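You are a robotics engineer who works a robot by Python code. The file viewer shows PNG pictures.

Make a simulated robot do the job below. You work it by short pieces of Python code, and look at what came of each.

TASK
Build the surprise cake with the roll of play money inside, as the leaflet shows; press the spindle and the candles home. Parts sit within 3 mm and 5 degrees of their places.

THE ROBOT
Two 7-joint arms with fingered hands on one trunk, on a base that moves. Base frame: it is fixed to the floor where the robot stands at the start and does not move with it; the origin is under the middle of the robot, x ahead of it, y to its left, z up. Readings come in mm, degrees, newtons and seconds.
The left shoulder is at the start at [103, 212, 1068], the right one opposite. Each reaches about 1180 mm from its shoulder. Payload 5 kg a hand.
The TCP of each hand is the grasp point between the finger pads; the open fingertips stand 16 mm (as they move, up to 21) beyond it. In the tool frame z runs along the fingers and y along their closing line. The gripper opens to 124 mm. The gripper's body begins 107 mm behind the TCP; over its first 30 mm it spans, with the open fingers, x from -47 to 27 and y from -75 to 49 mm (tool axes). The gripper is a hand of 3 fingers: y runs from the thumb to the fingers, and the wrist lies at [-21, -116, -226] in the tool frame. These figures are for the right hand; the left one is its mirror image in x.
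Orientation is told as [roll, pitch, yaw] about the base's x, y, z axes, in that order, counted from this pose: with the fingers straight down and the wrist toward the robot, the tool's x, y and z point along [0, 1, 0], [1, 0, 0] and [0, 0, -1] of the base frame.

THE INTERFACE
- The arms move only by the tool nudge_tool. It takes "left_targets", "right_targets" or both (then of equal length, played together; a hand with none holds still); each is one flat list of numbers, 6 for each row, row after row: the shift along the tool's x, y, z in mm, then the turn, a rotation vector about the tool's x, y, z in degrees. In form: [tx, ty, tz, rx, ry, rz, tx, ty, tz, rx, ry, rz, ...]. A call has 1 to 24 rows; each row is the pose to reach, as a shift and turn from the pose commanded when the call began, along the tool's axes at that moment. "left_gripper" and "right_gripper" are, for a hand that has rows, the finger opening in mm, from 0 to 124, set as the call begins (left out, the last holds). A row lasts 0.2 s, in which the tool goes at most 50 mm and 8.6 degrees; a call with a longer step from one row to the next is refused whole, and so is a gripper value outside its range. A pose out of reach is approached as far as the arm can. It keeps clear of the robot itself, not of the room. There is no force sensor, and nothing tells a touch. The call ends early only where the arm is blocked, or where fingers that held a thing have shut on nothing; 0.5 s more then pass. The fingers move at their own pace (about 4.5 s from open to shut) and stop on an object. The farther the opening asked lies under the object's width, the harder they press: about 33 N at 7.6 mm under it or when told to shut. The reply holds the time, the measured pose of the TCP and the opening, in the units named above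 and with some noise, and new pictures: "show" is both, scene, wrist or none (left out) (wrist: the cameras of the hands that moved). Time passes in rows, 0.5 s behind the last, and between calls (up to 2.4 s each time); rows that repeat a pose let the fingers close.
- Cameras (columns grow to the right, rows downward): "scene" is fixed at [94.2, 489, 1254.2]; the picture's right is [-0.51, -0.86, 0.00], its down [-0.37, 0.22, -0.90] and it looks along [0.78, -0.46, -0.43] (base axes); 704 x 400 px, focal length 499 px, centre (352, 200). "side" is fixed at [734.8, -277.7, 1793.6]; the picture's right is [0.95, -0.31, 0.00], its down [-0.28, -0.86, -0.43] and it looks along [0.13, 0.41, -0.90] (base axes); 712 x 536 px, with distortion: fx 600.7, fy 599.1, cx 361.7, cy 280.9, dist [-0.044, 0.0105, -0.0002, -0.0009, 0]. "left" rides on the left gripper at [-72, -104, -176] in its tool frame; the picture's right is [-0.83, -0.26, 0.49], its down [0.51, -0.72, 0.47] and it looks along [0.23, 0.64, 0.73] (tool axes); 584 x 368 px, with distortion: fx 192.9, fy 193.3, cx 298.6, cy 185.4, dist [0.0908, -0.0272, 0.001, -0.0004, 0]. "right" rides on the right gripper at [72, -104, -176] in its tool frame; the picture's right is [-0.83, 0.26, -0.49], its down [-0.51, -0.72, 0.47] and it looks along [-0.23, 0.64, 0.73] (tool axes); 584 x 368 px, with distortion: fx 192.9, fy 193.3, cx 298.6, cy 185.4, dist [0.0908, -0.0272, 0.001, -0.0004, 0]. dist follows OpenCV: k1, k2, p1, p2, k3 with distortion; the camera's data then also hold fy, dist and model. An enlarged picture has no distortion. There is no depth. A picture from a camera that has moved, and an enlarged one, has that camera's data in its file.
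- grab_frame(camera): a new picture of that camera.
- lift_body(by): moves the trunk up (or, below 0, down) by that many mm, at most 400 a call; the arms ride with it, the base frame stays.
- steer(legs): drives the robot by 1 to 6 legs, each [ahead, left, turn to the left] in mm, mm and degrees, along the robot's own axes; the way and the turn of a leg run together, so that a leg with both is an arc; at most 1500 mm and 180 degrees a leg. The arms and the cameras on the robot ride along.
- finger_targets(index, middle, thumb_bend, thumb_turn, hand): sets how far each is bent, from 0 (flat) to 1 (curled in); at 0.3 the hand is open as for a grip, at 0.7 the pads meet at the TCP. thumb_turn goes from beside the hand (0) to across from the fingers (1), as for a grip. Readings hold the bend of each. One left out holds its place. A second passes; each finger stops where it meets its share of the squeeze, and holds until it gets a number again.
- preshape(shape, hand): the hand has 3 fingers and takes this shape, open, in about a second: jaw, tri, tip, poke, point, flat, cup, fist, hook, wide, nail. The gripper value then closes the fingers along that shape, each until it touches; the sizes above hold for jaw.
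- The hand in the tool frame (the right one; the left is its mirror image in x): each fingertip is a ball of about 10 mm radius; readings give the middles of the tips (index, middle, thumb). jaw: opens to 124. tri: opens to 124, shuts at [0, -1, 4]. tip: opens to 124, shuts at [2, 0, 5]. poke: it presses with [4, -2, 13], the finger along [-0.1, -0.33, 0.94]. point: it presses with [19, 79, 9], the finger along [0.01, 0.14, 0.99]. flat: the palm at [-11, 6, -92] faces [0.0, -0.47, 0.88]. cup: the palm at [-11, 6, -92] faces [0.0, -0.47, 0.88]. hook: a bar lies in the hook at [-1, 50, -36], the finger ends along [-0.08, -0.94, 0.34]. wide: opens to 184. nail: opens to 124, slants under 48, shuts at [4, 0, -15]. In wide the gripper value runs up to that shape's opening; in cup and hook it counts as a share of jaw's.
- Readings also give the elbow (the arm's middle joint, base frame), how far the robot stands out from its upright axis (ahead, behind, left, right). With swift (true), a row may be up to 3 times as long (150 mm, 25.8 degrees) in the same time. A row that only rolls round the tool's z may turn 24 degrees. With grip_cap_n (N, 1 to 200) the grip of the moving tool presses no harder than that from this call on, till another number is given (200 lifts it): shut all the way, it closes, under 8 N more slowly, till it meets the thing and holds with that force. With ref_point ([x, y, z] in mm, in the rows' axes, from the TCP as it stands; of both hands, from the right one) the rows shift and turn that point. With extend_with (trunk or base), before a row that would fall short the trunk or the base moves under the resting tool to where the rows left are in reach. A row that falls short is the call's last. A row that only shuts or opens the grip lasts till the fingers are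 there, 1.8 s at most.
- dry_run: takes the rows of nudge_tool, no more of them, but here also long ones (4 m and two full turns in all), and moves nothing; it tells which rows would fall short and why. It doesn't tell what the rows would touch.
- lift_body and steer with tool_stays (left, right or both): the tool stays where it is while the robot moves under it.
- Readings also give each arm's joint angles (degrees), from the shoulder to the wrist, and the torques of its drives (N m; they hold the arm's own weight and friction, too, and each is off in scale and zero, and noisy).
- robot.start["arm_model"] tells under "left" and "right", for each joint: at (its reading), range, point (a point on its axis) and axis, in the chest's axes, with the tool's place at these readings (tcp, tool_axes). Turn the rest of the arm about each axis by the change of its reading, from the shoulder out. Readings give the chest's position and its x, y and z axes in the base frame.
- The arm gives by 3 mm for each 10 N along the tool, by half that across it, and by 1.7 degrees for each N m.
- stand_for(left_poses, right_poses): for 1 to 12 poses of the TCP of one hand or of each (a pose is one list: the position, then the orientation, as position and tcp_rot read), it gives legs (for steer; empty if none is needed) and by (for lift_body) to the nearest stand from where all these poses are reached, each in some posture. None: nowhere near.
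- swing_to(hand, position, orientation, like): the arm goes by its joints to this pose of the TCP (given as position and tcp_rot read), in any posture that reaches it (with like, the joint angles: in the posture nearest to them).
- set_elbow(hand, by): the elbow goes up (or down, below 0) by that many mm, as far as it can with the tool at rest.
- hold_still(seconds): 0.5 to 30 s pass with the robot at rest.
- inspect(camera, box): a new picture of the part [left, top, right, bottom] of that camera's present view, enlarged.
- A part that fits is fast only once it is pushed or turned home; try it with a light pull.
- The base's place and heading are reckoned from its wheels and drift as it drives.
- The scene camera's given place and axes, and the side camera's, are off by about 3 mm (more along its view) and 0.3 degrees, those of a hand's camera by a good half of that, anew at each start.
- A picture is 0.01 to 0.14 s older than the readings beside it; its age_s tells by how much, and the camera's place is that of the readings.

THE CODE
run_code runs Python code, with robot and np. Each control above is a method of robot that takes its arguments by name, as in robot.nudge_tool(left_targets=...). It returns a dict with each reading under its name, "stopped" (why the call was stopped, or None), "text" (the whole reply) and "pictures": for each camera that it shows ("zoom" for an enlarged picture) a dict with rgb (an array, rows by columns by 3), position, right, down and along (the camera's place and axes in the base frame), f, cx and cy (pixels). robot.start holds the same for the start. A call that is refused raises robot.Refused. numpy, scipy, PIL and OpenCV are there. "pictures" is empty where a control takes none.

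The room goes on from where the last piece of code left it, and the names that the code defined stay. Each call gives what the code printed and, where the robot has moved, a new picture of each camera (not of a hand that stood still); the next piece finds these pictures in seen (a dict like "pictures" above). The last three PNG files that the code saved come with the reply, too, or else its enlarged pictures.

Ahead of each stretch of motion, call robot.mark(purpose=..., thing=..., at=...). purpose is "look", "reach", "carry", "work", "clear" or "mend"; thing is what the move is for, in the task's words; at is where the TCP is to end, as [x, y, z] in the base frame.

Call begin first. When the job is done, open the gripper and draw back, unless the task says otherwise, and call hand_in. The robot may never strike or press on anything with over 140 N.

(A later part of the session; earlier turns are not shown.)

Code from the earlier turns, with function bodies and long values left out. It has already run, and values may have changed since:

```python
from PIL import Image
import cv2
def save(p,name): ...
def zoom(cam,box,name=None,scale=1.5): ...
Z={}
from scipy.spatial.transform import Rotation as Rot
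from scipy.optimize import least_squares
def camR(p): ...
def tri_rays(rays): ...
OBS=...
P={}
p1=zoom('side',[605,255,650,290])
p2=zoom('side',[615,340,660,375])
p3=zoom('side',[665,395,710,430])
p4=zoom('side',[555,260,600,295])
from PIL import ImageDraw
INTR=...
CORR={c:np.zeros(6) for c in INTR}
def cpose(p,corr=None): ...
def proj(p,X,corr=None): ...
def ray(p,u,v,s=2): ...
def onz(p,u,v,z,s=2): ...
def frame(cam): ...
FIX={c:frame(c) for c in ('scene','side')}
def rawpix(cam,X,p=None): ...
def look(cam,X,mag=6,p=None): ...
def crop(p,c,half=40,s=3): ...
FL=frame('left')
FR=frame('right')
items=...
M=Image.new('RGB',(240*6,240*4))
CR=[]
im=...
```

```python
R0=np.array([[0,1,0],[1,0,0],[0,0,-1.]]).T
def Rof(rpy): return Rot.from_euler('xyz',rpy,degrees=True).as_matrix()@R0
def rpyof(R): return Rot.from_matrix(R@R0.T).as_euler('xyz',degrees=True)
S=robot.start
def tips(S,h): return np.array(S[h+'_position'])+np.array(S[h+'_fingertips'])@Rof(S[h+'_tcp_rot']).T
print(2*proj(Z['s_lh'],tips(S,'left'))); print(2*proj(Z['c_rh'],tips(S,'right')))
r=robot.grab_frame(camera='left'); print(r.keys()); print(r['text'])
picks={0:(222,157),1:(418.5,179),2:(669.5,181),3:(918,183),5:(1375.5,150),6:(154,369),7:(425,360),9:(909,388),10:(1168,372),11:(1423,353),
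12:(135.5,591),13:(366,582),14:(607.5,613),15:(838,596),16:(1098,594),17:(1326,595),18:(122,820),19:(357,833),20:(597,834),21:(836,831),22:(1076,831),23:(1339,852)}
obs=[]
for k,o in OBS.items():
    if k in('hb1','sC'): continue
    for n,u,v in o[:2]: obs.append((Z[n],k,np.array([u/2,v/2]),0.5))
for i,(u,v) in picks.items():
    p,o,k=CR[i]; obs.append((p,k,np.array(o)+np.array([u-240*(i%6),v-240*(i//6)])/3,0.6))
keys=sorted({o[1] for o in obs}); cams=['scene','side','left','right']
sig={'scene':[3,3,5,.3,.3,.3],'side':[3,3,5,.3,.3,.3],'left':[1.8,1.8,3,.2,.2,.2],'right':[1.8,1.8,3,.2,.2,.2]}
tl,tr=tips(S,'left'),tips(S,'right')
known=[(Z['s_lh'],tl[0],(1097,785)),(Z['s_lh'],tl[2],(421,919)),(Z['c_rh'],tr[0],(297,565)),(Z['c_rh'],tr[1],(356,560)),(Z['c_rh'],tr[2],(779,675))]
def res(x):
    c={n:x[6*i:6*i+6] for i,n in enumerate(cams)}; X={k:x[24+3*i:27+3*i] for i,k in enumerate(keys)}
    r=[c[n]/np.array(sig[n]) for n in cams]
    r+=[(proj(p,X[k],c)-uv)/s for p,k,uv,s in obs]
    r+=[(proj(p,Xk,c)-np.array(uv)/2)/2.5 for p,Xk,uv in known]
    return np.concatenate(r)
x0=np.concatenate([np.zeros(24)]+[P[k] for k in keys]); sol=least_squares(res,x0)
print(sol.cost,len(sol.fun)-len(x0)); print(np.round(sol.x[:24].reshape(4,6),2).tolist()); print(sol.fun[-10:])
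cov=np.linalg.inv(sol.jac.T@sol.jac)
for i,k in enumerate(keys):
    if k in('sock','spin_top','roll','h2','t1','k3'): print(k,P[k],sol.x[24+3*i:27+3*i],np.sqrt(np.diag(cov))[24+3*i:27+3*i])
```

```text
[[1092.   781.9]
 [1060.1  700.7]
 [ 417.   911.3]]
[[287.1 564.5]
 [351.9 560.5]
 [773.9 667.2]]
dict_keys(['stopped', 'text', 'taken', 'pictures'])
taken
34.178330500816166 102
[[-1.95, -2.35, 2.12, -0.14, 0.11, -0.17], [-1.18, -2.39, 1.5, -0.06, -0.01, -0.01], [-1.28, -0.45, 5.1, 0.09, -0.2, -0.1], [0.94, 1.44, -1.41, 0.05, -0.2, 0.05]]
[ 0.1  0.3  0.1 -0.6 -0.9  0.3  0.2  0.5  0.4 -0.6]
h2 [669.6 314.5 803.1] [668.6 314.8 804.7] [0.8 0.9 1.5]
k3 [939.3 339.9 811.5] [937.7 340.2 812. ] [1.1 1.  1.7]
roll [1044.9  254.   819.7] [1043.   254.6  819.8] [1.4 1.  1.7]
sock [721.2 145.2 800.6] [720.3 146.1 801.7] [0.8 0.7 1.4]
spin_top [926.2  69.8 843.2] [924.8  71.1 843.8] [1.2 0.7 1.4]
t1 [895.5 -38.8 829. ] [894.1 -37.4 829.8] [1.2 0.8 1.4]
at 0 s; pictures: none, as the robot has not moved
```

```python
for i,n in enumerate(cams): CORR[n]=sol.x[6*i:6*i+6].copy()
for i,k in enumerate(keys): P[k]=sol.x[24+3*i:27+3*i].copy()
def sq(ks):
    X=np.array([P[k] if isinstance(k,str) else k for k in ks]); c=X.mean(0); e=np.roll(X,-1,0)-X
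    L=np.linalg.norm(e[:,:2],axis=1); a=np.degrees(np.arctan2(e[:,1],e[:,0]))%90
    return c,L,a
for ks in (['A','B','C','D'],['sl1','sl2','sl3','sl4'],['slot1','slot2','slot3','slot4'],['k1','k2','k3','k4'],['t1','t2','t3','t4']): print(ks[0],*sq(ks))
P['bl_l']=onz(Z['s_blid'],584,75,P['bl_r'][2]); print('blid',*sq(['bl_near','bl_l','bl_far','bl_r']))
for k in ['sock','spin_top','f1','f2','f3','rack1','rack2','rack2b','hnotch','htip','h1','h2','h3','sl4b','bl_rb','bl_nearb','roll','t4b','plA']: print(k,P[k])
d=lambda n,a,b,z: np.linalg.norm(onz(Z[n],*a,z)-onz(Z[n],*b,z))
print('roll D',d('s_blid',(1068,771),(1318,771),820),'hole',d('s_blid',(1159,771),(1227,771),820))
print('spindle D',d('s_rack',(371,195),(441,195),838),'top',d('s_rack',(388,182),(430,182),844),'candle',d('s_rack',(726,572),(802,572),842))
print('sock',d('s_base',(637,502),(742,502),801.7),d('s_base',(674,502),(704,502),801.7))
print('holder',d('s_slid',(747,480),(844,480),804.7),d('s_slid',(775,480),(814,480),804.7))
print('slot',d('s_slid',(525,533),(551,533),810),d('s_slid',(552,395),(537,533),810))
print('tier hole',*sq([onz(Z['s_tier'],u,v,782.7) for u,v in [(613,336),(967,510),(808,863),(450,682)]]))
print('heart stem',d('s_rack',(777,358),(872,461),799.5))
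T=lambda a,b: tri_rays([ray(Z[a[0]],*a[1:]),ray(Z[b[0]],*b[1:])])
def rawray(cam,u,v):
    fx,fy,cx,cy,dd,W,H=INTR[cam]; q=cv2.undistortPoints(np.array([[[u,v]]],float),np.array([[fx,0,cx],[0,fy,cy],[0,0,1.]]),dd)[0,0]
    o,R=cpose(FIX[cam]); dv=R@np.array([q[0],q[1],1]); return o,dv/np.linalg.norm(dv)
for n,a,b in [('leaf TL',(233,69),(529,169)),('leaf BL',(291,199),(438,294)),('leaf BR',(397,148),(613,474)),('leaf2 TL',(405,67),(527,407)),('leaf2 BL',(458,192),(424,509)),('cupcake',(439,193),(348,441)),('gift bow',(270,203),(390,262)),('table corner',(97,322),(132,246))]:
    print(n,*tri_rays([rawray('scene',*a),rawray('side',*b)]))
```

```text
A [720.1 145.9 849.5] [140.1 140.3 139.8 139.9] [21.7 21.5 21.6 21.6]
sl1 [645.8 321.8 794.3] [91.9 92.2 91.9 92. ] [72.9 72.8 72.8 72.8]
slot1 [632.5 325.9 810.2] [15.7 37.8 15.7 37.4] [73.5 73.  72.3 73. ]
k1 [950.6 375.2 812. ] [53.  52.7 52.8 53.1] [24.5 24.8 25.  24.9]
t1 [894.2 -98.2 829.9] [86.  85.9 86.2 86. ] [45.  45.2 45.1 45.1]
blid [950.5 375.3 798.5] [145.9 145.7 145.9 145.6] [24.8 24.7 24.7 24.7]
sock [720.3 146.1 801.7]
spin_top [924.8  71.1 843.8]
f1 [940.8  30.4 858.3]
f2 [957.  -10.3 858.7]
f3 [973.3 -51.4 858.6]
rack1 [901.2  81.6 799.7]
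rack2 [963.5 -75.  800. ]
rack2b [964.3 -75.3 779.6]
hnotch [986.7  24.8 860.3]
htip [986.8  24.7 823.8]
h1 [677.3 342.5 804.7]
h2 [668.6 314.8 804.7]
h3 [660.2 287.  804.8]
sl4b [588.2 291.3 779.7]
bl_rb [914.8 278.2 779.9]
bl_nearb [853.6 411.3 779.8]
roll [1043.   254.6  819.8]
t4b [833.3 -98.6 780.1]
plA [604.  196.1 788.6]
roll D 49.943991363844965 hole 13.584765650679318
spindle D 11.776066694254204 top 7.028117756257419 candle 12.381237982285773
sock 28.729417838655564 8.20840551790749
holder 15.280243683413195 6.143603494529085
slot 4.05922630227098 24.653063216769354
tier hole [894.4 -98.2 782.7] [55.5 55.3 55.3 55.2] [45.2 45.2 45.2 45.5]
heart stem 24.204369101373704
leaf TL [1143.   162.7 1045.3] [0.8776712526920837, 0.8776712526920845]
leaf BL [1004.7  107.5  786.7] [0.9044863990901295, 0.90448639909042]
leaf BR [1161.4 -281.7  784.9] [2.0796806550960016, 2.079680655095946]
leaf2 TL [ 987.5 -170.1 1044.3] [0.6364687761413149, 0.6364687761413184]
leaf2 BL [ 851.6 -233.4  785.2] [0.38705124968684596, 0.38705124968687227]
cupcake [ 767.6 -104.7  846.3] [1.2811020782526614, 1.2811020782527085]
gift bow [935.3 180.5 823.9] [0.1372620980969701, 0.13726209809717607]
table corner [527.5 425.5 890.2] [97.15237373419788, 97.15237373419765]
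at 0 s; pictures: none, as the robot has not moved
```

```python
from scipy.spatial.transform import Slerp
CMD={h:(np.array(S[h+'_position'],float),Rof([0,0,0])) for h in('left','right')}
LAST=dict(S); LOG=[]
def Ry(y): return Rof([0,0,y]) if np.isscalar(y) else (Rof(y) if np.ndim(y)==1 else y)
def rows_of(h,poses):
    p0,Rc=CMD[h]; out=[]
    for p,R in poses:
        out+=list(Rc.T@(np.asarray(p,float)-p0))+list(Rot.from_matrix(Rc.T@Ry(R)).as_rotvec(degrees=True))
    return [float(v) for v in out]
def path(h,wps,v=42,w=7.5,rad=35,start=None,acc=16,v0=None,v1=None):
    """rounded polyline through (pos,rot) waypoints, eased at both ends"""
    W=[start or CMD[h]]+[(np.asarray(p,float),Ry(R)) for p,R in wps]
    Rref=W[0][1]
    Q=np.array([np.concatenate([p,Rot.from_matrix(R@Rref.T).as_rotvec(degrees=True)]) for p,R in W])
    ln=lambda d: np.maximum(np.linalg.norm(d[...,:3],axis=-1),np.linalg.norm(d[...,3:],axis=-1)*v/w)
    pts=[Q[0]]
    for i in range(1,len(Q)-1):
        a,b=Q[i-1]-Q[i],Q[i+1]-Q[i]; rr=rad[i-1] if not np.isscalar(rad) else rad
        A=Q[i]+a*min(rr/max(ln(a),1e-6),0.5 if i>1 else 0.9);B=Q[i]+b*min(rr/max(ln(b),1e-6),0.5 if i<len(Q)-2 else 0.9)
        for t in np.linspace(0,1,15): pts.append((1-t)**2*A+2*t*(1-t)*Q[i]+t*t*B)
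    pts.append(Q[-1]); pts=np.array(pts); s=np.concatenate([[0],np.cumsum(ln(np.diff(pts,axis=0)))]); L=s[-1]
    if L<1e-6: return [W[-1]]
    ss=np.linspace(0,L,600); a0=v0 or acc; a1=v1 or acc
    vel=np.minimum(v,np.minimum(np.sqrt(2*a0*ss+0.25*a0**2),np.sqrt(2*a1*(L-ss)+0.25*a1**2)))
    tt=np.concatenate([[0],np.cumsum(np.diff(ss)/(0.5*(vel[1:]+vel[:-1])))]); n=int(np.ceil(tt[-1]))
    sk=np.interp(np.linspace(0,tt[-1],n+1)[1:],tt,ss)
    q=np.array([np.interp(sk,s,pts[:,j]) for j in range(6)]).T
    return [(x[:3],Rot.from_rotvec(x[3:],degrees=True).as_matrix()@Rref) for x in q]
def meas(h,r=None):
    r=r or LAST; return np.array(r[h+'_position'],float),Rof(r[h+'_tcp_rot'])
def report(h):
    r=LAST; p,R=meas(h)
    print(h,'t',r['t'],'pos',p,'rot',r[h+'_tcp_rot'],'err',np.round(p-CMD[h][0],2).tolist(),'w',r[h+'_width'],'tips',r[h+'_fingertips'],'stop',r['stopped'])
def play(left=None,right=None,lg=None,rg=None,quiet=False,**kw):
    global LAST
    tr={h:list(t) for h,t in(('left',left),('right',right)) if t}
    n=max(len(t) for t in tr.values())
    for t in tr.values(): t+= [t[-1]]*(n-len(t))
    for i in range(0,n,24):
        a=dict(kw)
        for h,t in tr.items():
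            a[h+'_targets']=rows_of(h,t[i:i+24]); g=lg if h=='left' else rg
            if g is not None and i==0: a[h+'_gripper']=g
        r=robot.nudge_tool(**a); LAST=r
        for h,t in tr.items():
            p,R=t[i:i+24][-1]; CMD[h]=(np.asarray(p,float),Ry(R))
        LOG.append((r,dict(CMD)))
        if r['stopped']:
            print('STOPPED',r['text']); raise RuntimeError('stopped')
    if not quiet:
        for h in tr: report(h)
    return r
def dry(h,poses):
    r=robot.dry_run(**{h+'_targets':rows_of(h,poses)}); print(r['text'][:600]); return r
dry('right',[([925,71,900],21.6),([925,71,832],21.6),([925,71,930],21.6),([720,146,930],21.6),([720,146,834],21.6),([720,146,930],21.6),([894,-98,900],45),([894,-98,815],45),([720,146,900],21.6),([973,-51,830],21.6),([990,25,850],21.6),([735,152,1000],21.6)]);
dry('left',[([1043,254,900],21.6),([1043,254,810],21.6),([720,146,930],0),([720,146,830],0),([950,375,900],24.7),([950,375,812],24.7),([720,146,900],21.6),([720,146,860],21.6)]);
dry('left',[([646,322,900],72.8),([646,322,800],72.8),([646,322,960],72.8),([720,146,960],0),([720,146,960],-68.4),([720,146,910],-68.4)]);
dry('left',[([632,326,900],-17.2),([632,326,810],-17.2),([646,322,960],-17.2),([720,146,960],-90),([733,151,960],-158.4),([733,151,920],-158.4)]);
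dry('right',[([646,322,900],72.8),([646,322,800],72.8),([646,322,960],72.8),([720,146,960],0),([720,146,960],-68.4),([720,146,910],-68.4)]);
dry('right',[([632,326,900],80),([632,326,900],162.8),([632,326,810],162.8),([646,322,960],162.8),([720,146,960],90),([733,151,960],21.6),([733,151,920],21.6)]);
```

```text
right hand would fall short: row 7, 8 (row 7: joint 7 at its end (1 is at the shoulder); short by 26.0 mm and 2.0 degrees; another posture of the arm reaches the last pose; with extend_with the robot looks for a place from which the rows are in reach)
right fingertips at the last pose, as now bent (base frame): [[798.0, 186.0, 996.0], [808.0, 163.0, 995.0], [668.0, 125.0, 998.0]]
every row is in reach
left fingertips at the last pose, as now bent (base frame): [[790.0, 164.0, 856.0], [780.0, 187.0, 855.0], [653.0, 119.0, 858.0]]
every row is in reach
left fingertips at the last pose, as now bent (base frame): [[738.0, 76.0, 906.0], [761.0, 86.0, 905.0], [694.0, 213.0, 908.0]]
every row is in reach
left fingertips at the last pose, as now bent (base frame): [[664.0, 133.0, 916.0], [673.0, 110.0, 915.0], [800.0, 177.0, 918.0]]
every row is in reach
right fingertips at the last pose, as now bent (base frame): [[754.0, 83.0, 906.0], [732.0, 73.0, 905.0], [693.0, 213.0, 908.0]]
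right hand would fall short: row 2, 3, 4, 5, 6 (row 2: joint 7 at its end (1 is at the shoulder); short by 0.0 mm and 82.0 degrees; another posture of the arm reaches the last pose; with extend_with the robot looks for a place from which the rows are in reach)
right fingertips at the last pose, as now bent (base frame): [[796.0, 185.0, 916.0], [806.0, 162.0, 915.0], [666.0, 124.0, 918.0]]
at 0 s; pictures: scene, side
```

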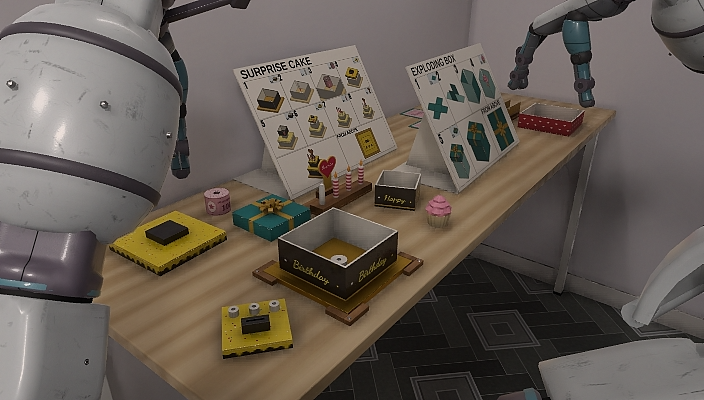

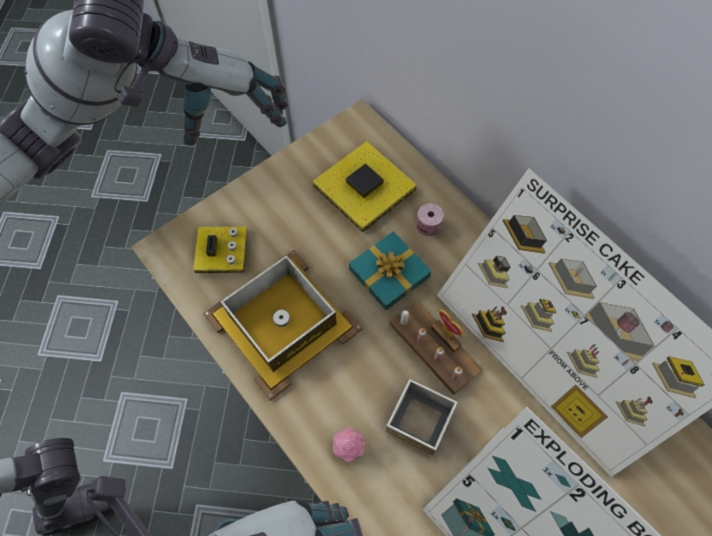

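```python
YAW=21.6
g=np.array([924.8,71.1,832.5])-Ry(YAW)@np.array([-4,2,0])
robot.mark(purpose='reach',thing='spindle',at=g.tolist())
tr_=path('right',[(g+[-8,-8,115],YAW),(g+[0,0,40],YAW)],rad=60)
print(len(tr_))
play(right=tr_,rg=34)
print(LAST['text'])
def show(ps,name='a.png',marks=None,s=1,cols=2):
    ims=[]
    for p in ps:
        im=Image.fromarray(np.asarray(p['rgb']).astype(np.uint8))
        if s!=1: im=im.resize((int(im.width*s),int(im.height*s)),Image.LANCZOS)
        d=ImageDraw.Draw(im)
        for m in (marks or []):
            m=np.asarray(m,float); uv=proj(p,m)*s-0.5
            if m.ndim==1: d.line([uv[0]-4,uv[1],uv[0]+4,uv[1]],fill=(0,255,0)); d.line([uv[0],uv[1]-4,uv[0],uv[1]+4],fill=(0,255,0))
            else: d.line([tuple(x) for x in uv],fill=(0,255,255))
        ims.append(im)
    w=max(i.width for i in ims); rows=[ims[i:i+cols] for i in range(0,len(ims),cols)]
    M=Image.new('RGB',(w*min(cols,len(ims)),sum(max(i.height for i in r) for r in rows))); y=0
    for r in rows:
        for j,i in enumerate(r): M.paste(i,(j*w,y))
        y+=max(i.height for i in r)
    M.save(name)
X=P['spin_top']+[0,0,15]
show([look('side',X,5),look('scene',X,5),look('right',X,3)],marks=list(tips(LAST,'right'))+[P['spin_top']])
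```

```text
13
right t 3.1 pos [918.3  73.  872.2] rot [-0.3, 0.1, 21.5] err [-3.17, -1.08, -0.3] w 32.8 tips [[8.1, 26.0, 5.1], [-15.0, 26.6, 4.7], [0.4, -27.9, 3.9]] stop None
t: 3.1
left_position: [735.8, 386.0, 1035.5]
left_tcp_rot: [0.0, 0.0, 0.0]
left_width: 123.8
left_shape: jaw
left_bend: [0.3, 0.3, 0.3, 0.97]
left_fingertips: [[-9.3, 71.7, 3.2], [15.8, 70.9, 4.9], [0.1, -71.9, 2.2]]
left_joint angles: [93.7, 50.0, -15.6, 110.2, 56.4, -109.3, 26.9]
left_joint torques: [33.37, 12.25, 13.12, 3.0, -0.41, 1.13, 0.54]
left_elbow: [387.9, 572.5, 923.8]
right_position: [918.3, 73.0, 872.2]
right_tcp_rot: [-0.3, 0.1, 21.5]
right_width: 32.8
right_shape: jaw
right_bend: [0.59, 0.59, 0.6, 1.0]
right_fingertips: [[8.1, 26.0, 5.1], [-15.0, 26.6, 4.7], [0.4, -27.9, 3.9]]
right_joint angles: [114.6, 18.1, -66.7, 80.2, -127.0, 76.4, -144.7]
right_joint torques: [51.95, -1.94, 17.46, 3.53, -0.73, -0.99, 0.38]
right_elbow: [560.8, -329.8, 982.7]
right joints allow a turn about the tool's z of: [120.0, -20.0]
trunk travel left (down, up): [-257.0, 307.0]
robot x, y, heading: [1.7, 3.4, -0.2]
stands out: [998.0, 299.0, 668.0, 422.0]
chest position: [86.2, -0.9, 1080.3]
chest axes: [[0.7982, 0.0, -0.6024], [0.0, 1.0, 0.0], [0.6024, 0.0, 0.7982]]
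at 3 s; pictures: scene, right, side, a.png
```

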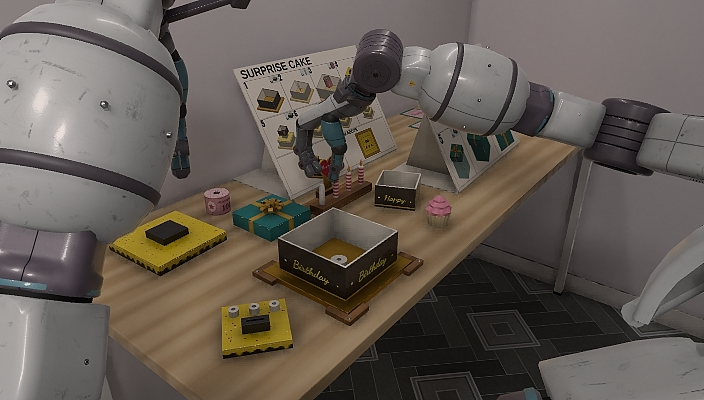

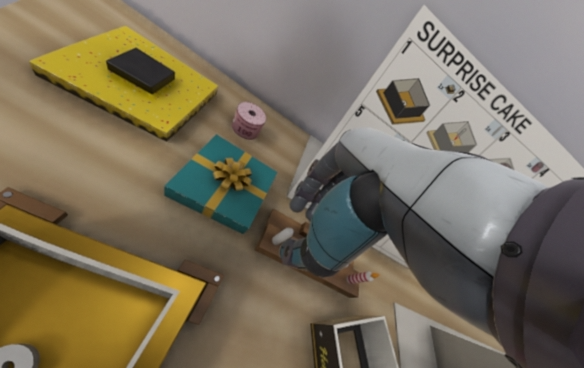

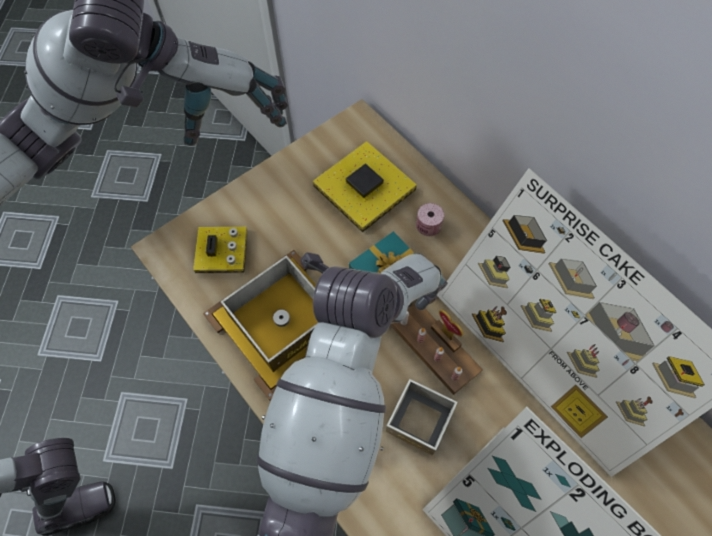

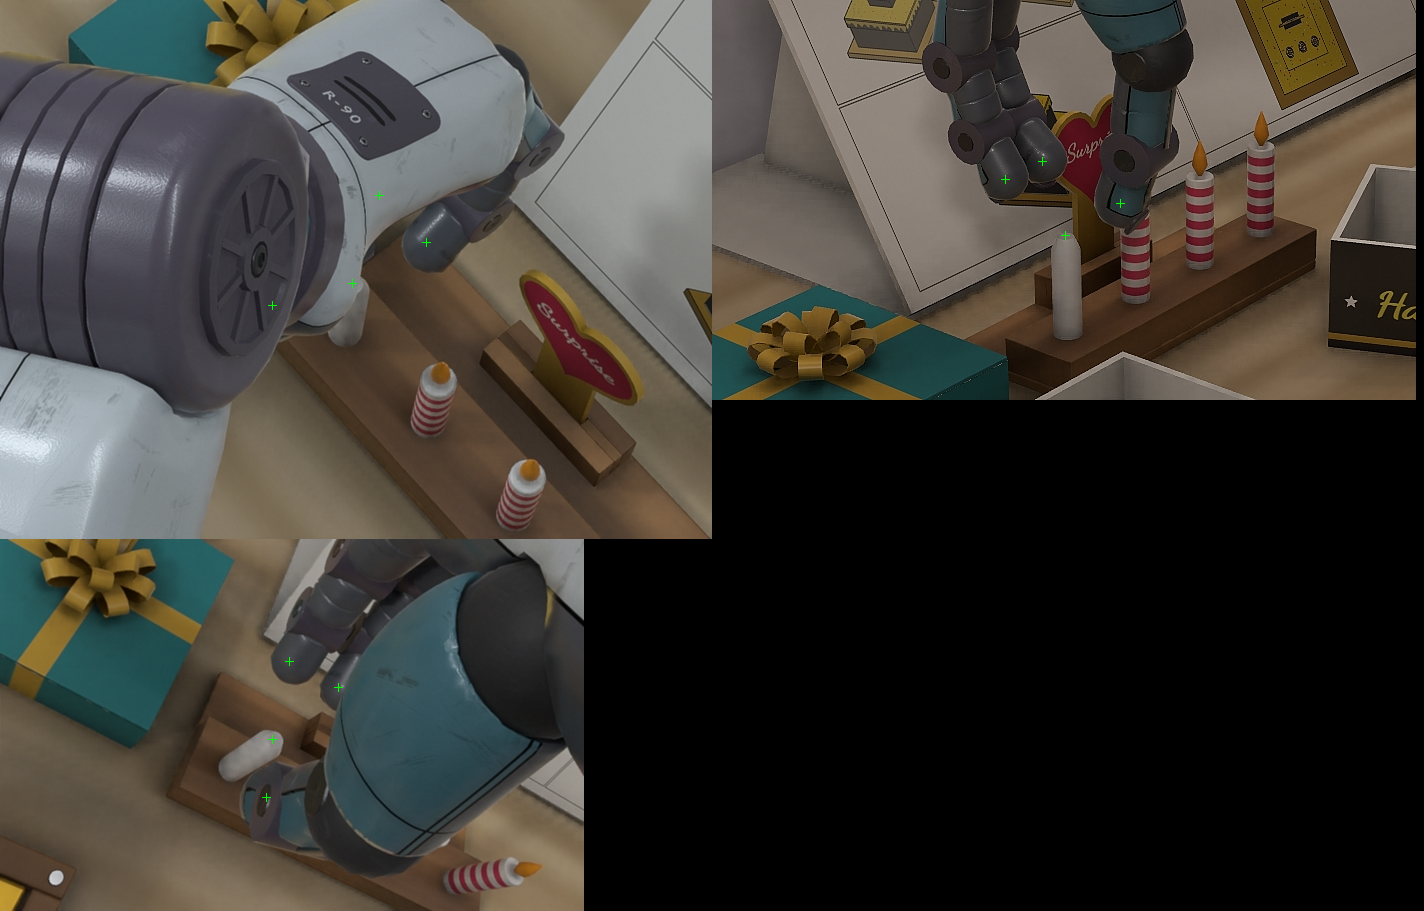

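```python
CAMT={}
for h,F in(('left',FL),('right',FR)):
    p,R=meas(h,S); CAMT[h]=(R.T@(np.array(F['position'])-p),R.T@camR(F)); print(CAMT[h][0])
def pose_from(pic):
    t,Rc=CAMT[pic['cam']]; R=camR(pic)@Rc.T; return np.array(pic['position'])-R@t,R
for i in range(2):
    f=frame('right'); p,R=pose_from(f); print(p,np.round(rpyof(R),2).tolist(),CMD['right'][0])
r=robot.dry_run(right_targets=[0,0,0,0,0,0]); print(r['text']); print(tips(LAST,'right'))
r=robot.dry_run(right_targets=[0,0,-300,0,0,0]); print(r['text'])
r=robot.dry_run(right_targets=[0,-400,0,0,0,0]); print(r['text']); print(tips(LAST,'right')-400*CMD['right'][1][:,1])
```

```text
[ -73.  -104.6 -176.6]
[  73.  -103.2 -176.6]
[918.5  72.  873.9] [-0.21, 0.07, 21.39] [921.5  74.1 872.5]
[918.5  72.  873.9] [-0.21, 0.07, 21.39] [921.5  74.1 872.5]
every row is in reach
right fingertips at the last pose, as now bent (base frame): [[943.0, 91.0, 868.0], [952.0, 70.0, 868.0], [895.0, 63.0, 869.0]]
[[939.5  90.  867. ]
 [948.5  68.8 867.5]
 [892.2  63.1 868.3]]
every row is in reach
right fingertips at the last pose, as now bent (base frame): [[943.0, 91.0, 1168.0], [952.0, 70.0, 1168.0], [895.0, 64.0, 1169.0]]
every row is in reach
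right fingertips at the last pose, as now bent (base frame): [[571.0, -57.0, 868.0], [580.0, -78.0, 868.0], [524.0, -84.0, 869.0]]
[[567.6 -57.2 867. ]
 [576.6 -78.5 867.5]
 [520.3 -84.1 868.3]]
at 3 s; pictures: scene, side
```

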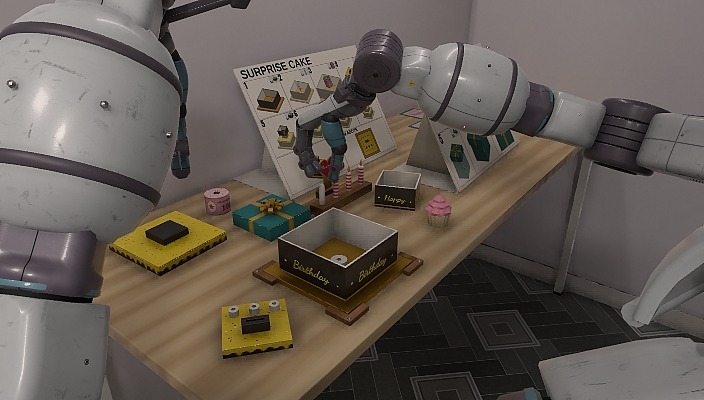

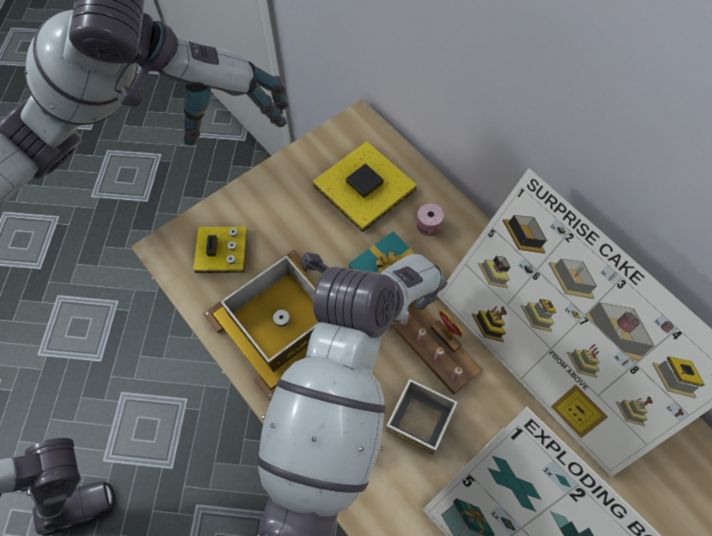

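```python
CAMT['right']=(np.array([72.4,-103.9,-176.4]),CAMT['right'][1]); CAMT['left']=(np.array([-72.4,-103.9,-176.4]),CAMT['left'][1])
def act(h,pr=True):
    p,R=pose_from(frame(h))
    if pr: print(' act',h,p,np.round(rpyof(R),2).tolist(),'err',np.round(p-CMD[h][0],2).tolist())
    return p,R
g=np.array([924.8,71.1,832.5])-Ry(YAW)@np.array([-3.7,2,0])
play(right=path('right',[(g,YAW)],acc=10),rg=24); act('right');
X=P['spin_top']+[0,0,-10]
show([look('side',X,6),look('scene',X,6),look('right',X,4)],marks=list(tips(LAST,'right'))+[P['spin_top']])
```

```text
right t 4.4 pos [919.7  73.7 831.7] rot [-0.2, 0.1, 21.5] err [-1.88, -0.1, -0.8] w 24.4 tips [[8.3, 20.1, 2.9], [-14.6, 20.5, 4.7], [-0.2, -18.7, 2.2]] stop None
 act right [920.   75.7 831.3] [-0.11, 0.0, 21.3] err [-1.55, 1.86, -1.16]
at 4 s; pictures: scene, right, side, a.png
```

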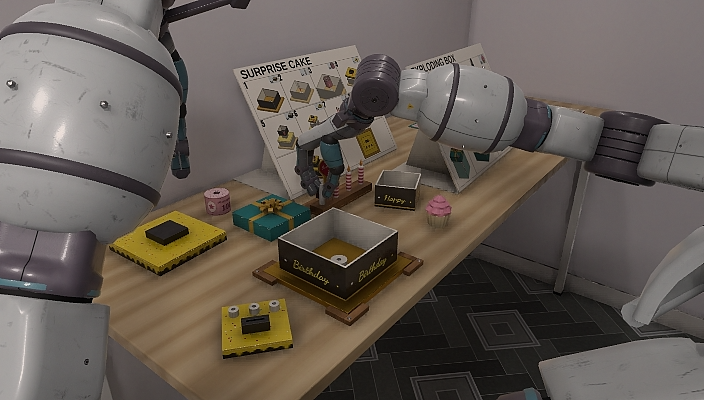

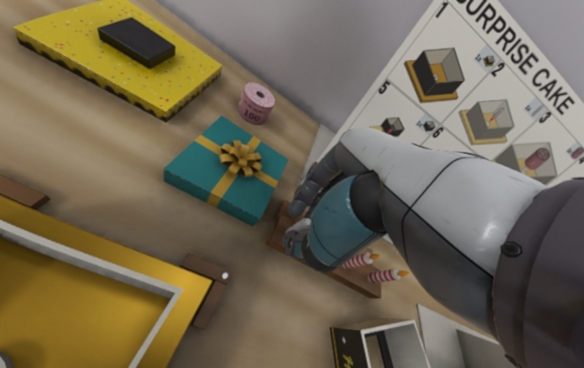

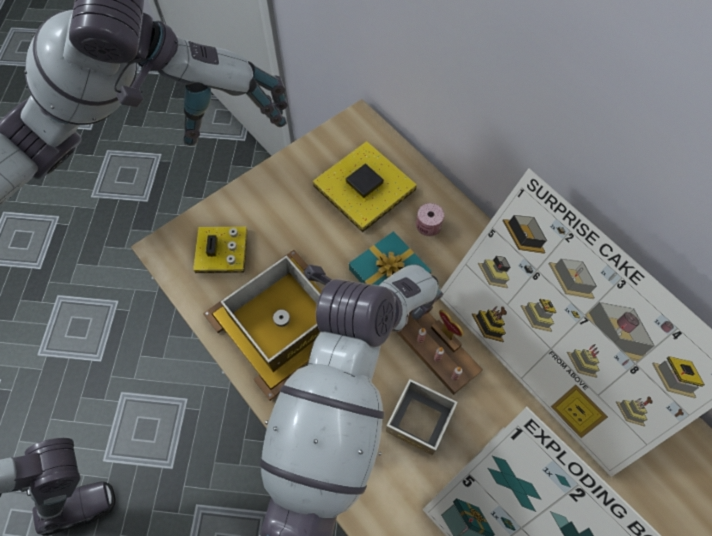

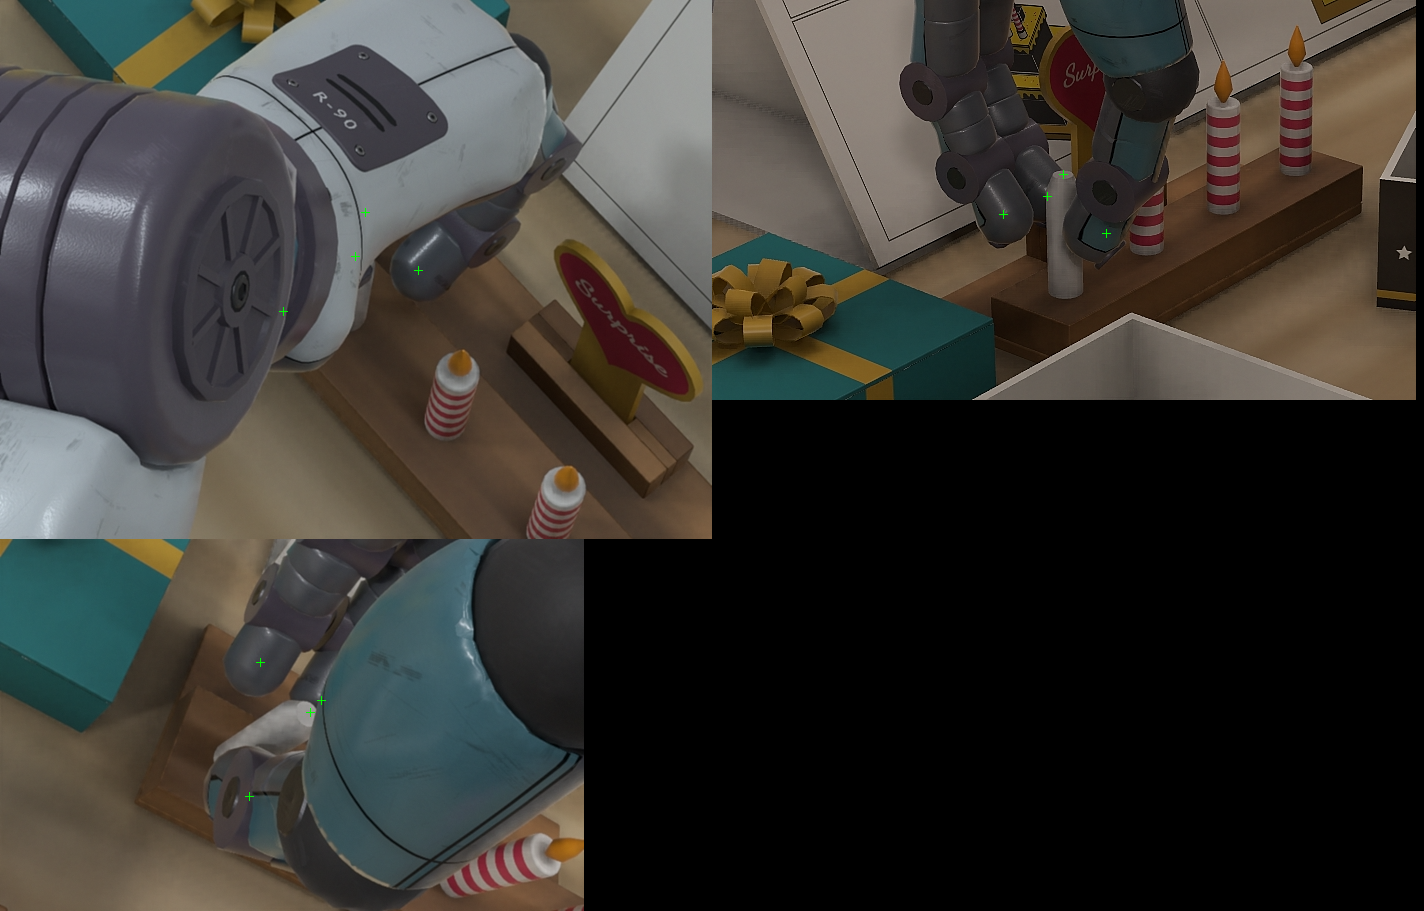

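```python
g2=g+[1.8,-0.3,0]
play(right=[(g2,YAW)]*6,rg=0); act('right'); print(LAST['right_joint torques'],LAST['right_bend'])
X=P['spin_top']+[0,0,-15]
V=[look('scene',X,6),look('right',X,5)]
show(V,marks=list(tips(LAST,'right'))+[P['spin_top']])
```

```text
right t 6.2 pos [922.9  73.6 832.4] rot [-0.2, 0.1, 21.5] err [-0.48, 0.1, -0.1] w 2.2 tips [[8.6, 2.9, 3.5], [-16.4, 9.5, 4.6], [0.9, -8.6, 1.7]] stop None
 act right [922.7  74.6 834.1] [-0.16, -0.07, 21.36] err [-0.66, 1.13, 1.63]
[51.47, -1.92, 18.44, 4.5, -0.66, -0.82, 0.32] [0.72, 0.7, 0.68, 1.0]
at 6 s; pictures: scene, right, side, a.png
```

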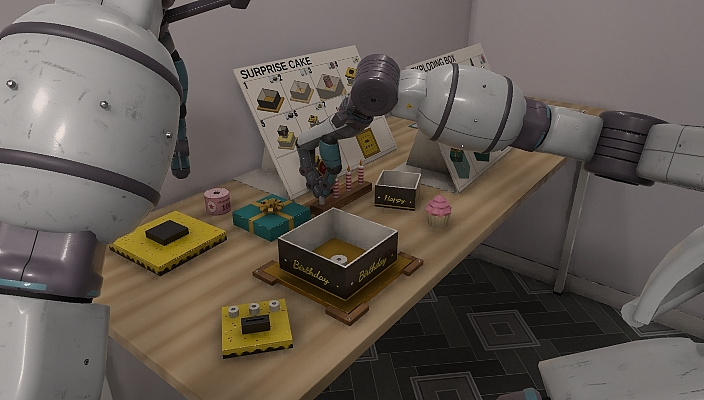

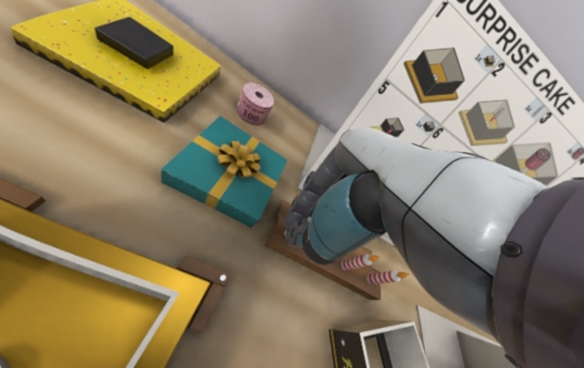

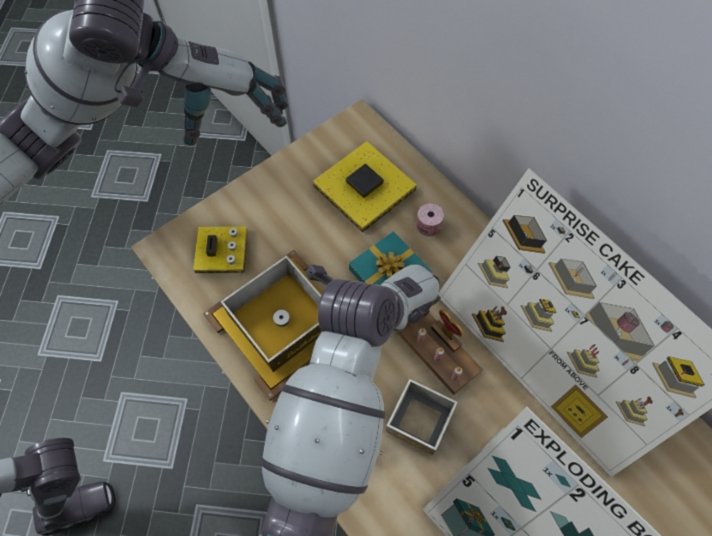

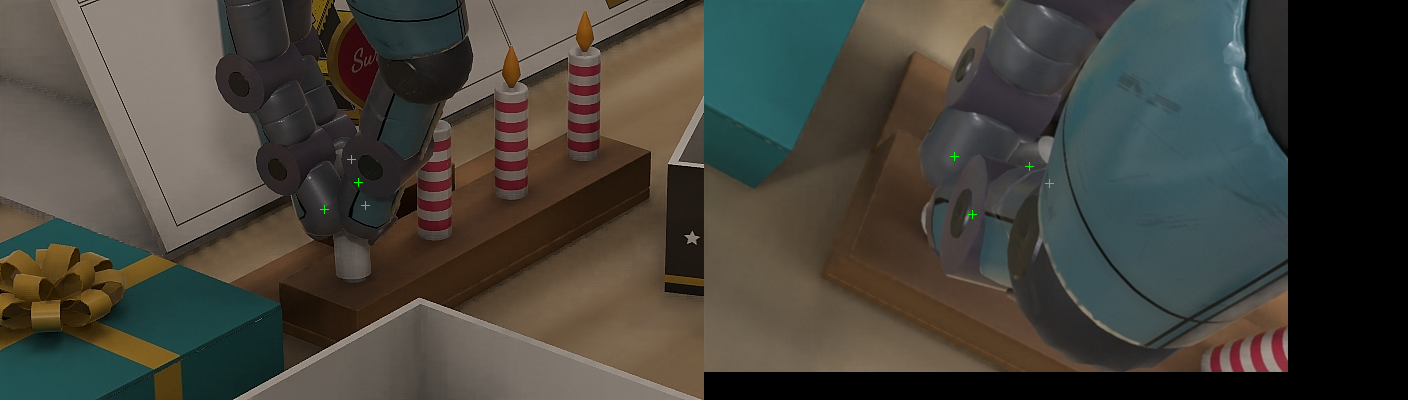

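```python
def sub(p,X,half=90,s=4):
    c=proj(p,X); im,(x0,y0)=crop(p,c,half,s); q=dict(p); q['rgb']=np.array(im); q['f']=p['f']*s; q['cx']=(p['cx']-x0)*s; q['cy']=(p['cy']-y0)*s; return q
def bright(p,g=0.6):
    q=dict(p); q['rgb']=(255*(np.asarray(p['rgb'])/255.)**g).astype(np.uint8); return q
V=[bright(sub(look('scene',X,6),X,115,3)),bright(sub(look('right',X,6),X,115,3)),bright(sub(look('side',X,6),X,115,3))]
show(V,marks=list(tips(LAST,'right'))+[P['spin_top'],P['rack1'],P['f1']])
```

```text
at 6 s; pictures: a.png
```

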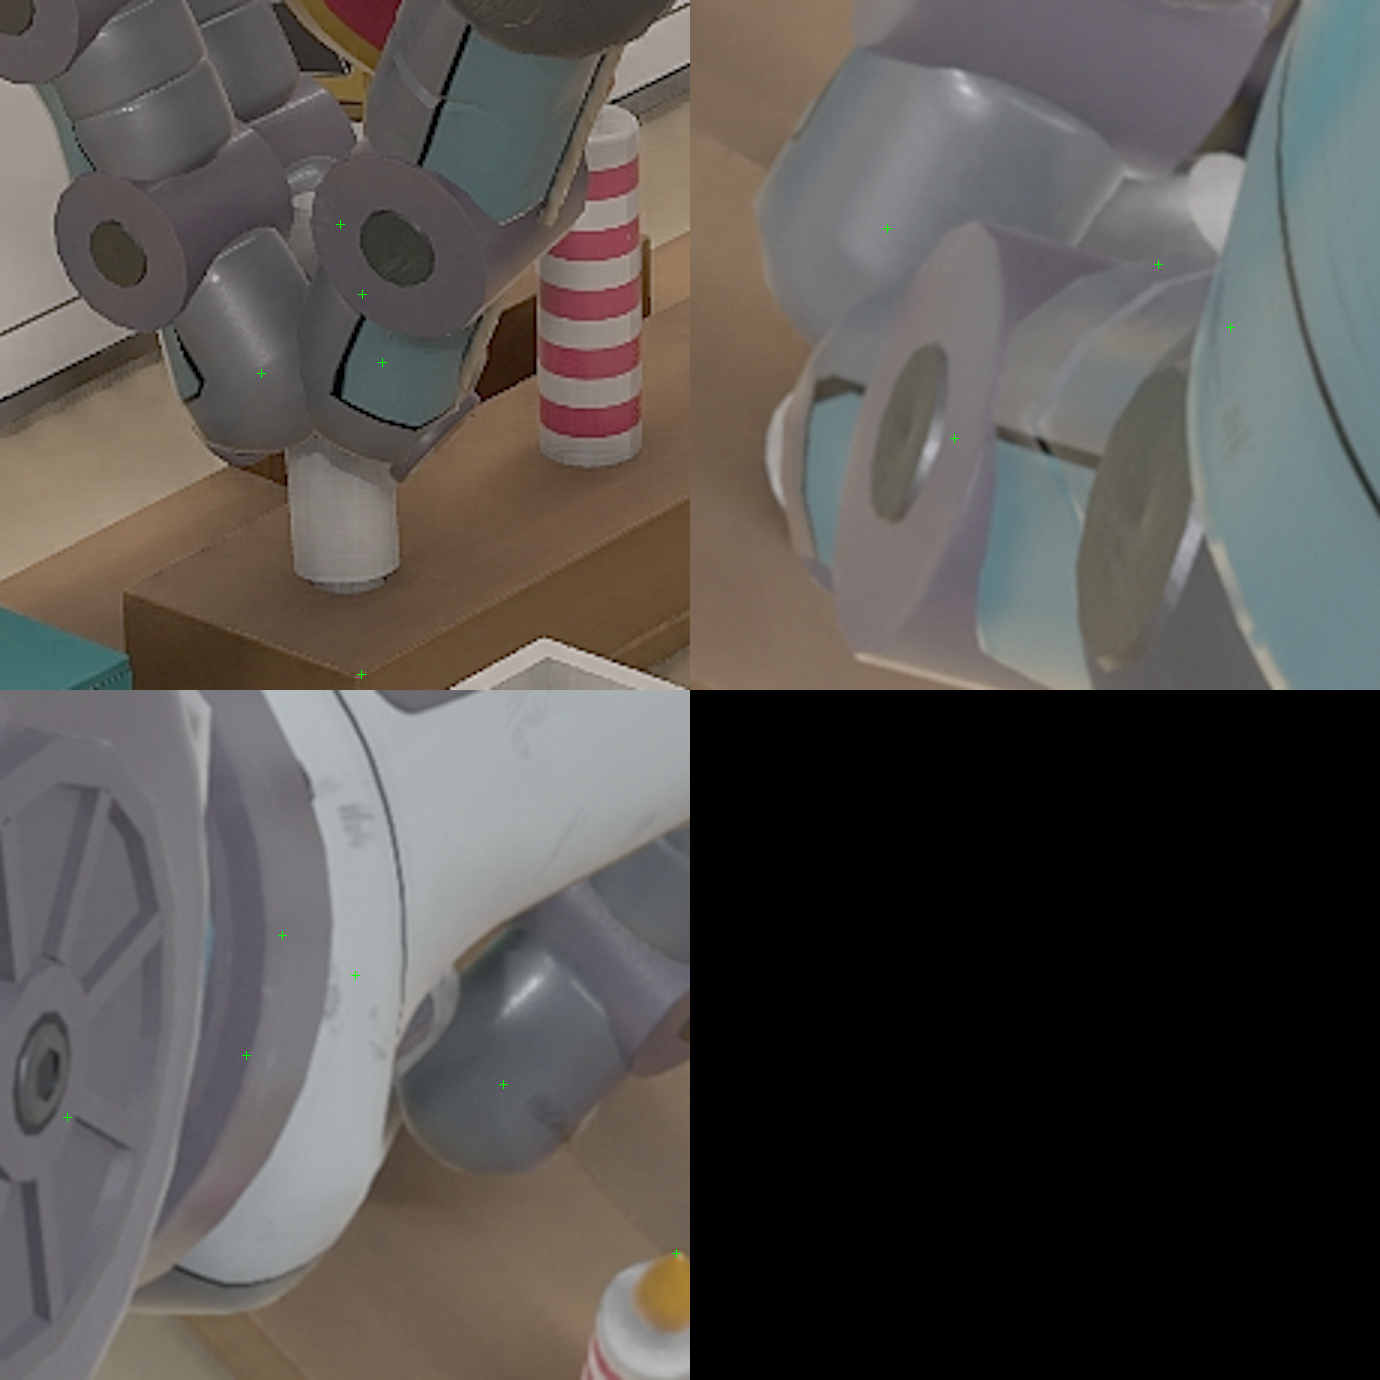

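```python
def tri(*obs):
    x,e=tri_rays([ray(p,u,v,1) for p,u,v in obs]); return x,np.array(e)
x,e=tri((V[0],310,201),(V[1],532,203)); p,R=meas('right'); print(x,e,R.T@(x-p))
print(proj(V[2],x))
b=onz(V[0],346,563,801,1); print(b,R.T@(b-p))
print(onz(V[0],310,201,845,1))
```

```text
[931.6  70.9 844. ] [0.4 0.4] [ -5.7   7.1 -11.6]
[424.7 265.7]
[925.2  71.2 801. ] [-3.   1.4 31.4]
[930.1  72.2 845. ]
at 6 s; pictures: none, as the robot has not moved
```

```python
g3=g2+Ry(YAW)@np.array([0.8,-2.6,0])
robot.mark(purpose='mend',thing='spindle',at=g3.tolist())
play(right=[(g3,YAW)]*4,rg=15)
V0=bright(sub(look('scene',X,6),X,115,3))
print(LAST['right_bend'])
V=[V0,bright(sub(look('right',X,6),X,115,3))]
show(V,marks=list(tips(LAST,'right'))+[P['spin_top'],P['rack1'],P['f1']])
```

```text
right t 7.5 pos [922.2  73.7 832.9] rot [-0.2, 0.1, 21.5] err [1.53, 0.41, 0.4] w 20.5 tips [[9.1, 22.5, 4.8], [-16.1, 20.6, 4.2], [-0.1, -17.6, 2.3]] stop None
[0.62, 0.63, 0.65, 1.0]
at 8 s; pictures: scene, right, side, a.png
```

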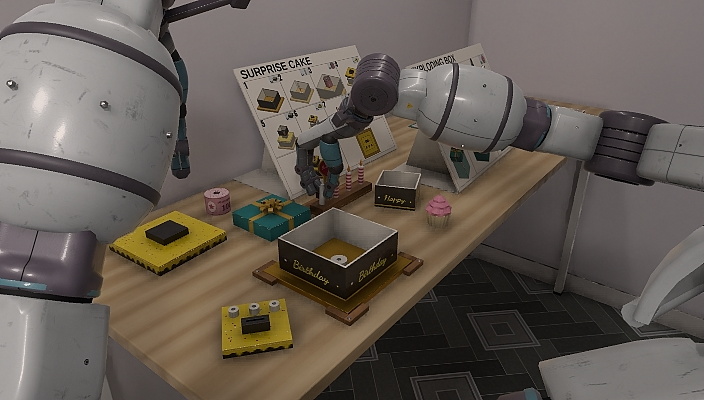

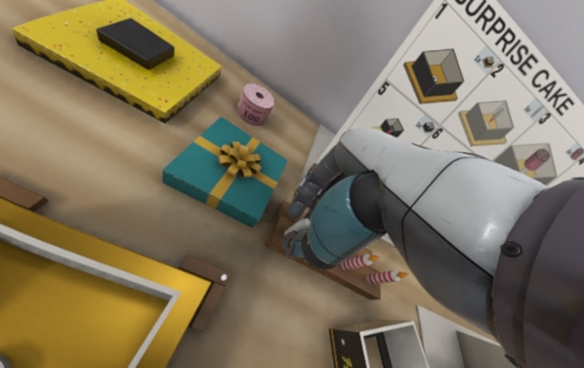

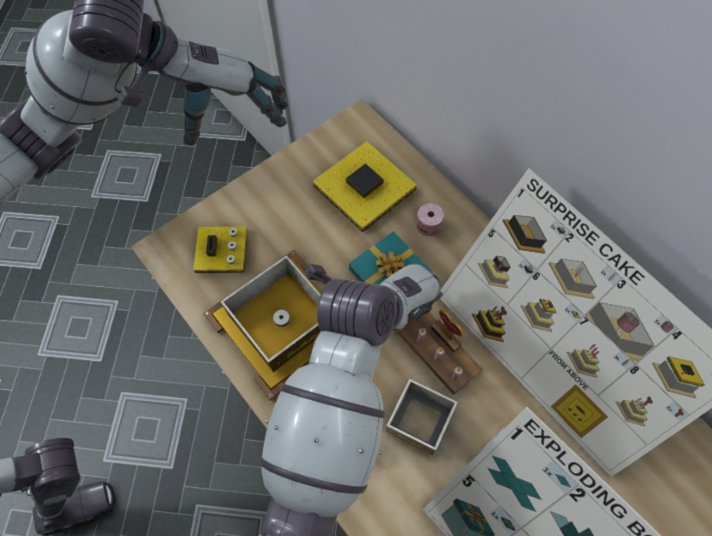

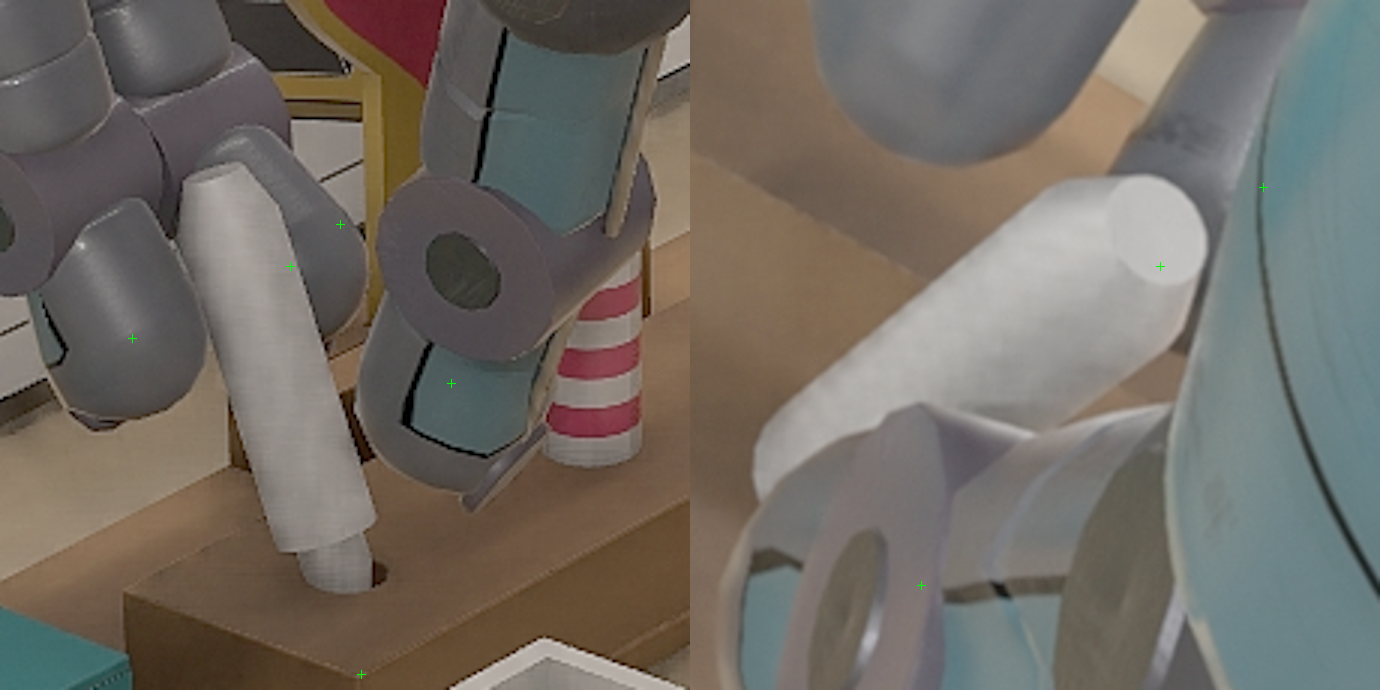

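```python
p,R=meas('right'); pa,Ra=act('right')
x,e=tri((V[0],216,173),(V[1],465,229)); print('top',x,e,R.T@(x-p))
V.append(bright(sub(look('side',X,6),X,115,3)))
V.append(bright(sub(look('left',X,6),X,60,6)))
for z in(803,805,807): print(onz(V[0],327,531,z,1))
show(V[2:],marks=[x,np.array([924.8,71.1,800])])
```

```text
act right [921.7  74.4 833.2] [-0.18, 0.02, 21.38] err [1.02, 1.13, 0.69]
top [926.6  78.7 849.4] [6.4 6.4] [  3.    5.9 -16.5]
[930.2  71.1 803. ]
[926.5  72.9 805. ]
[922.8  74.8 807. ]
at 8 s; pictures: a.png
```

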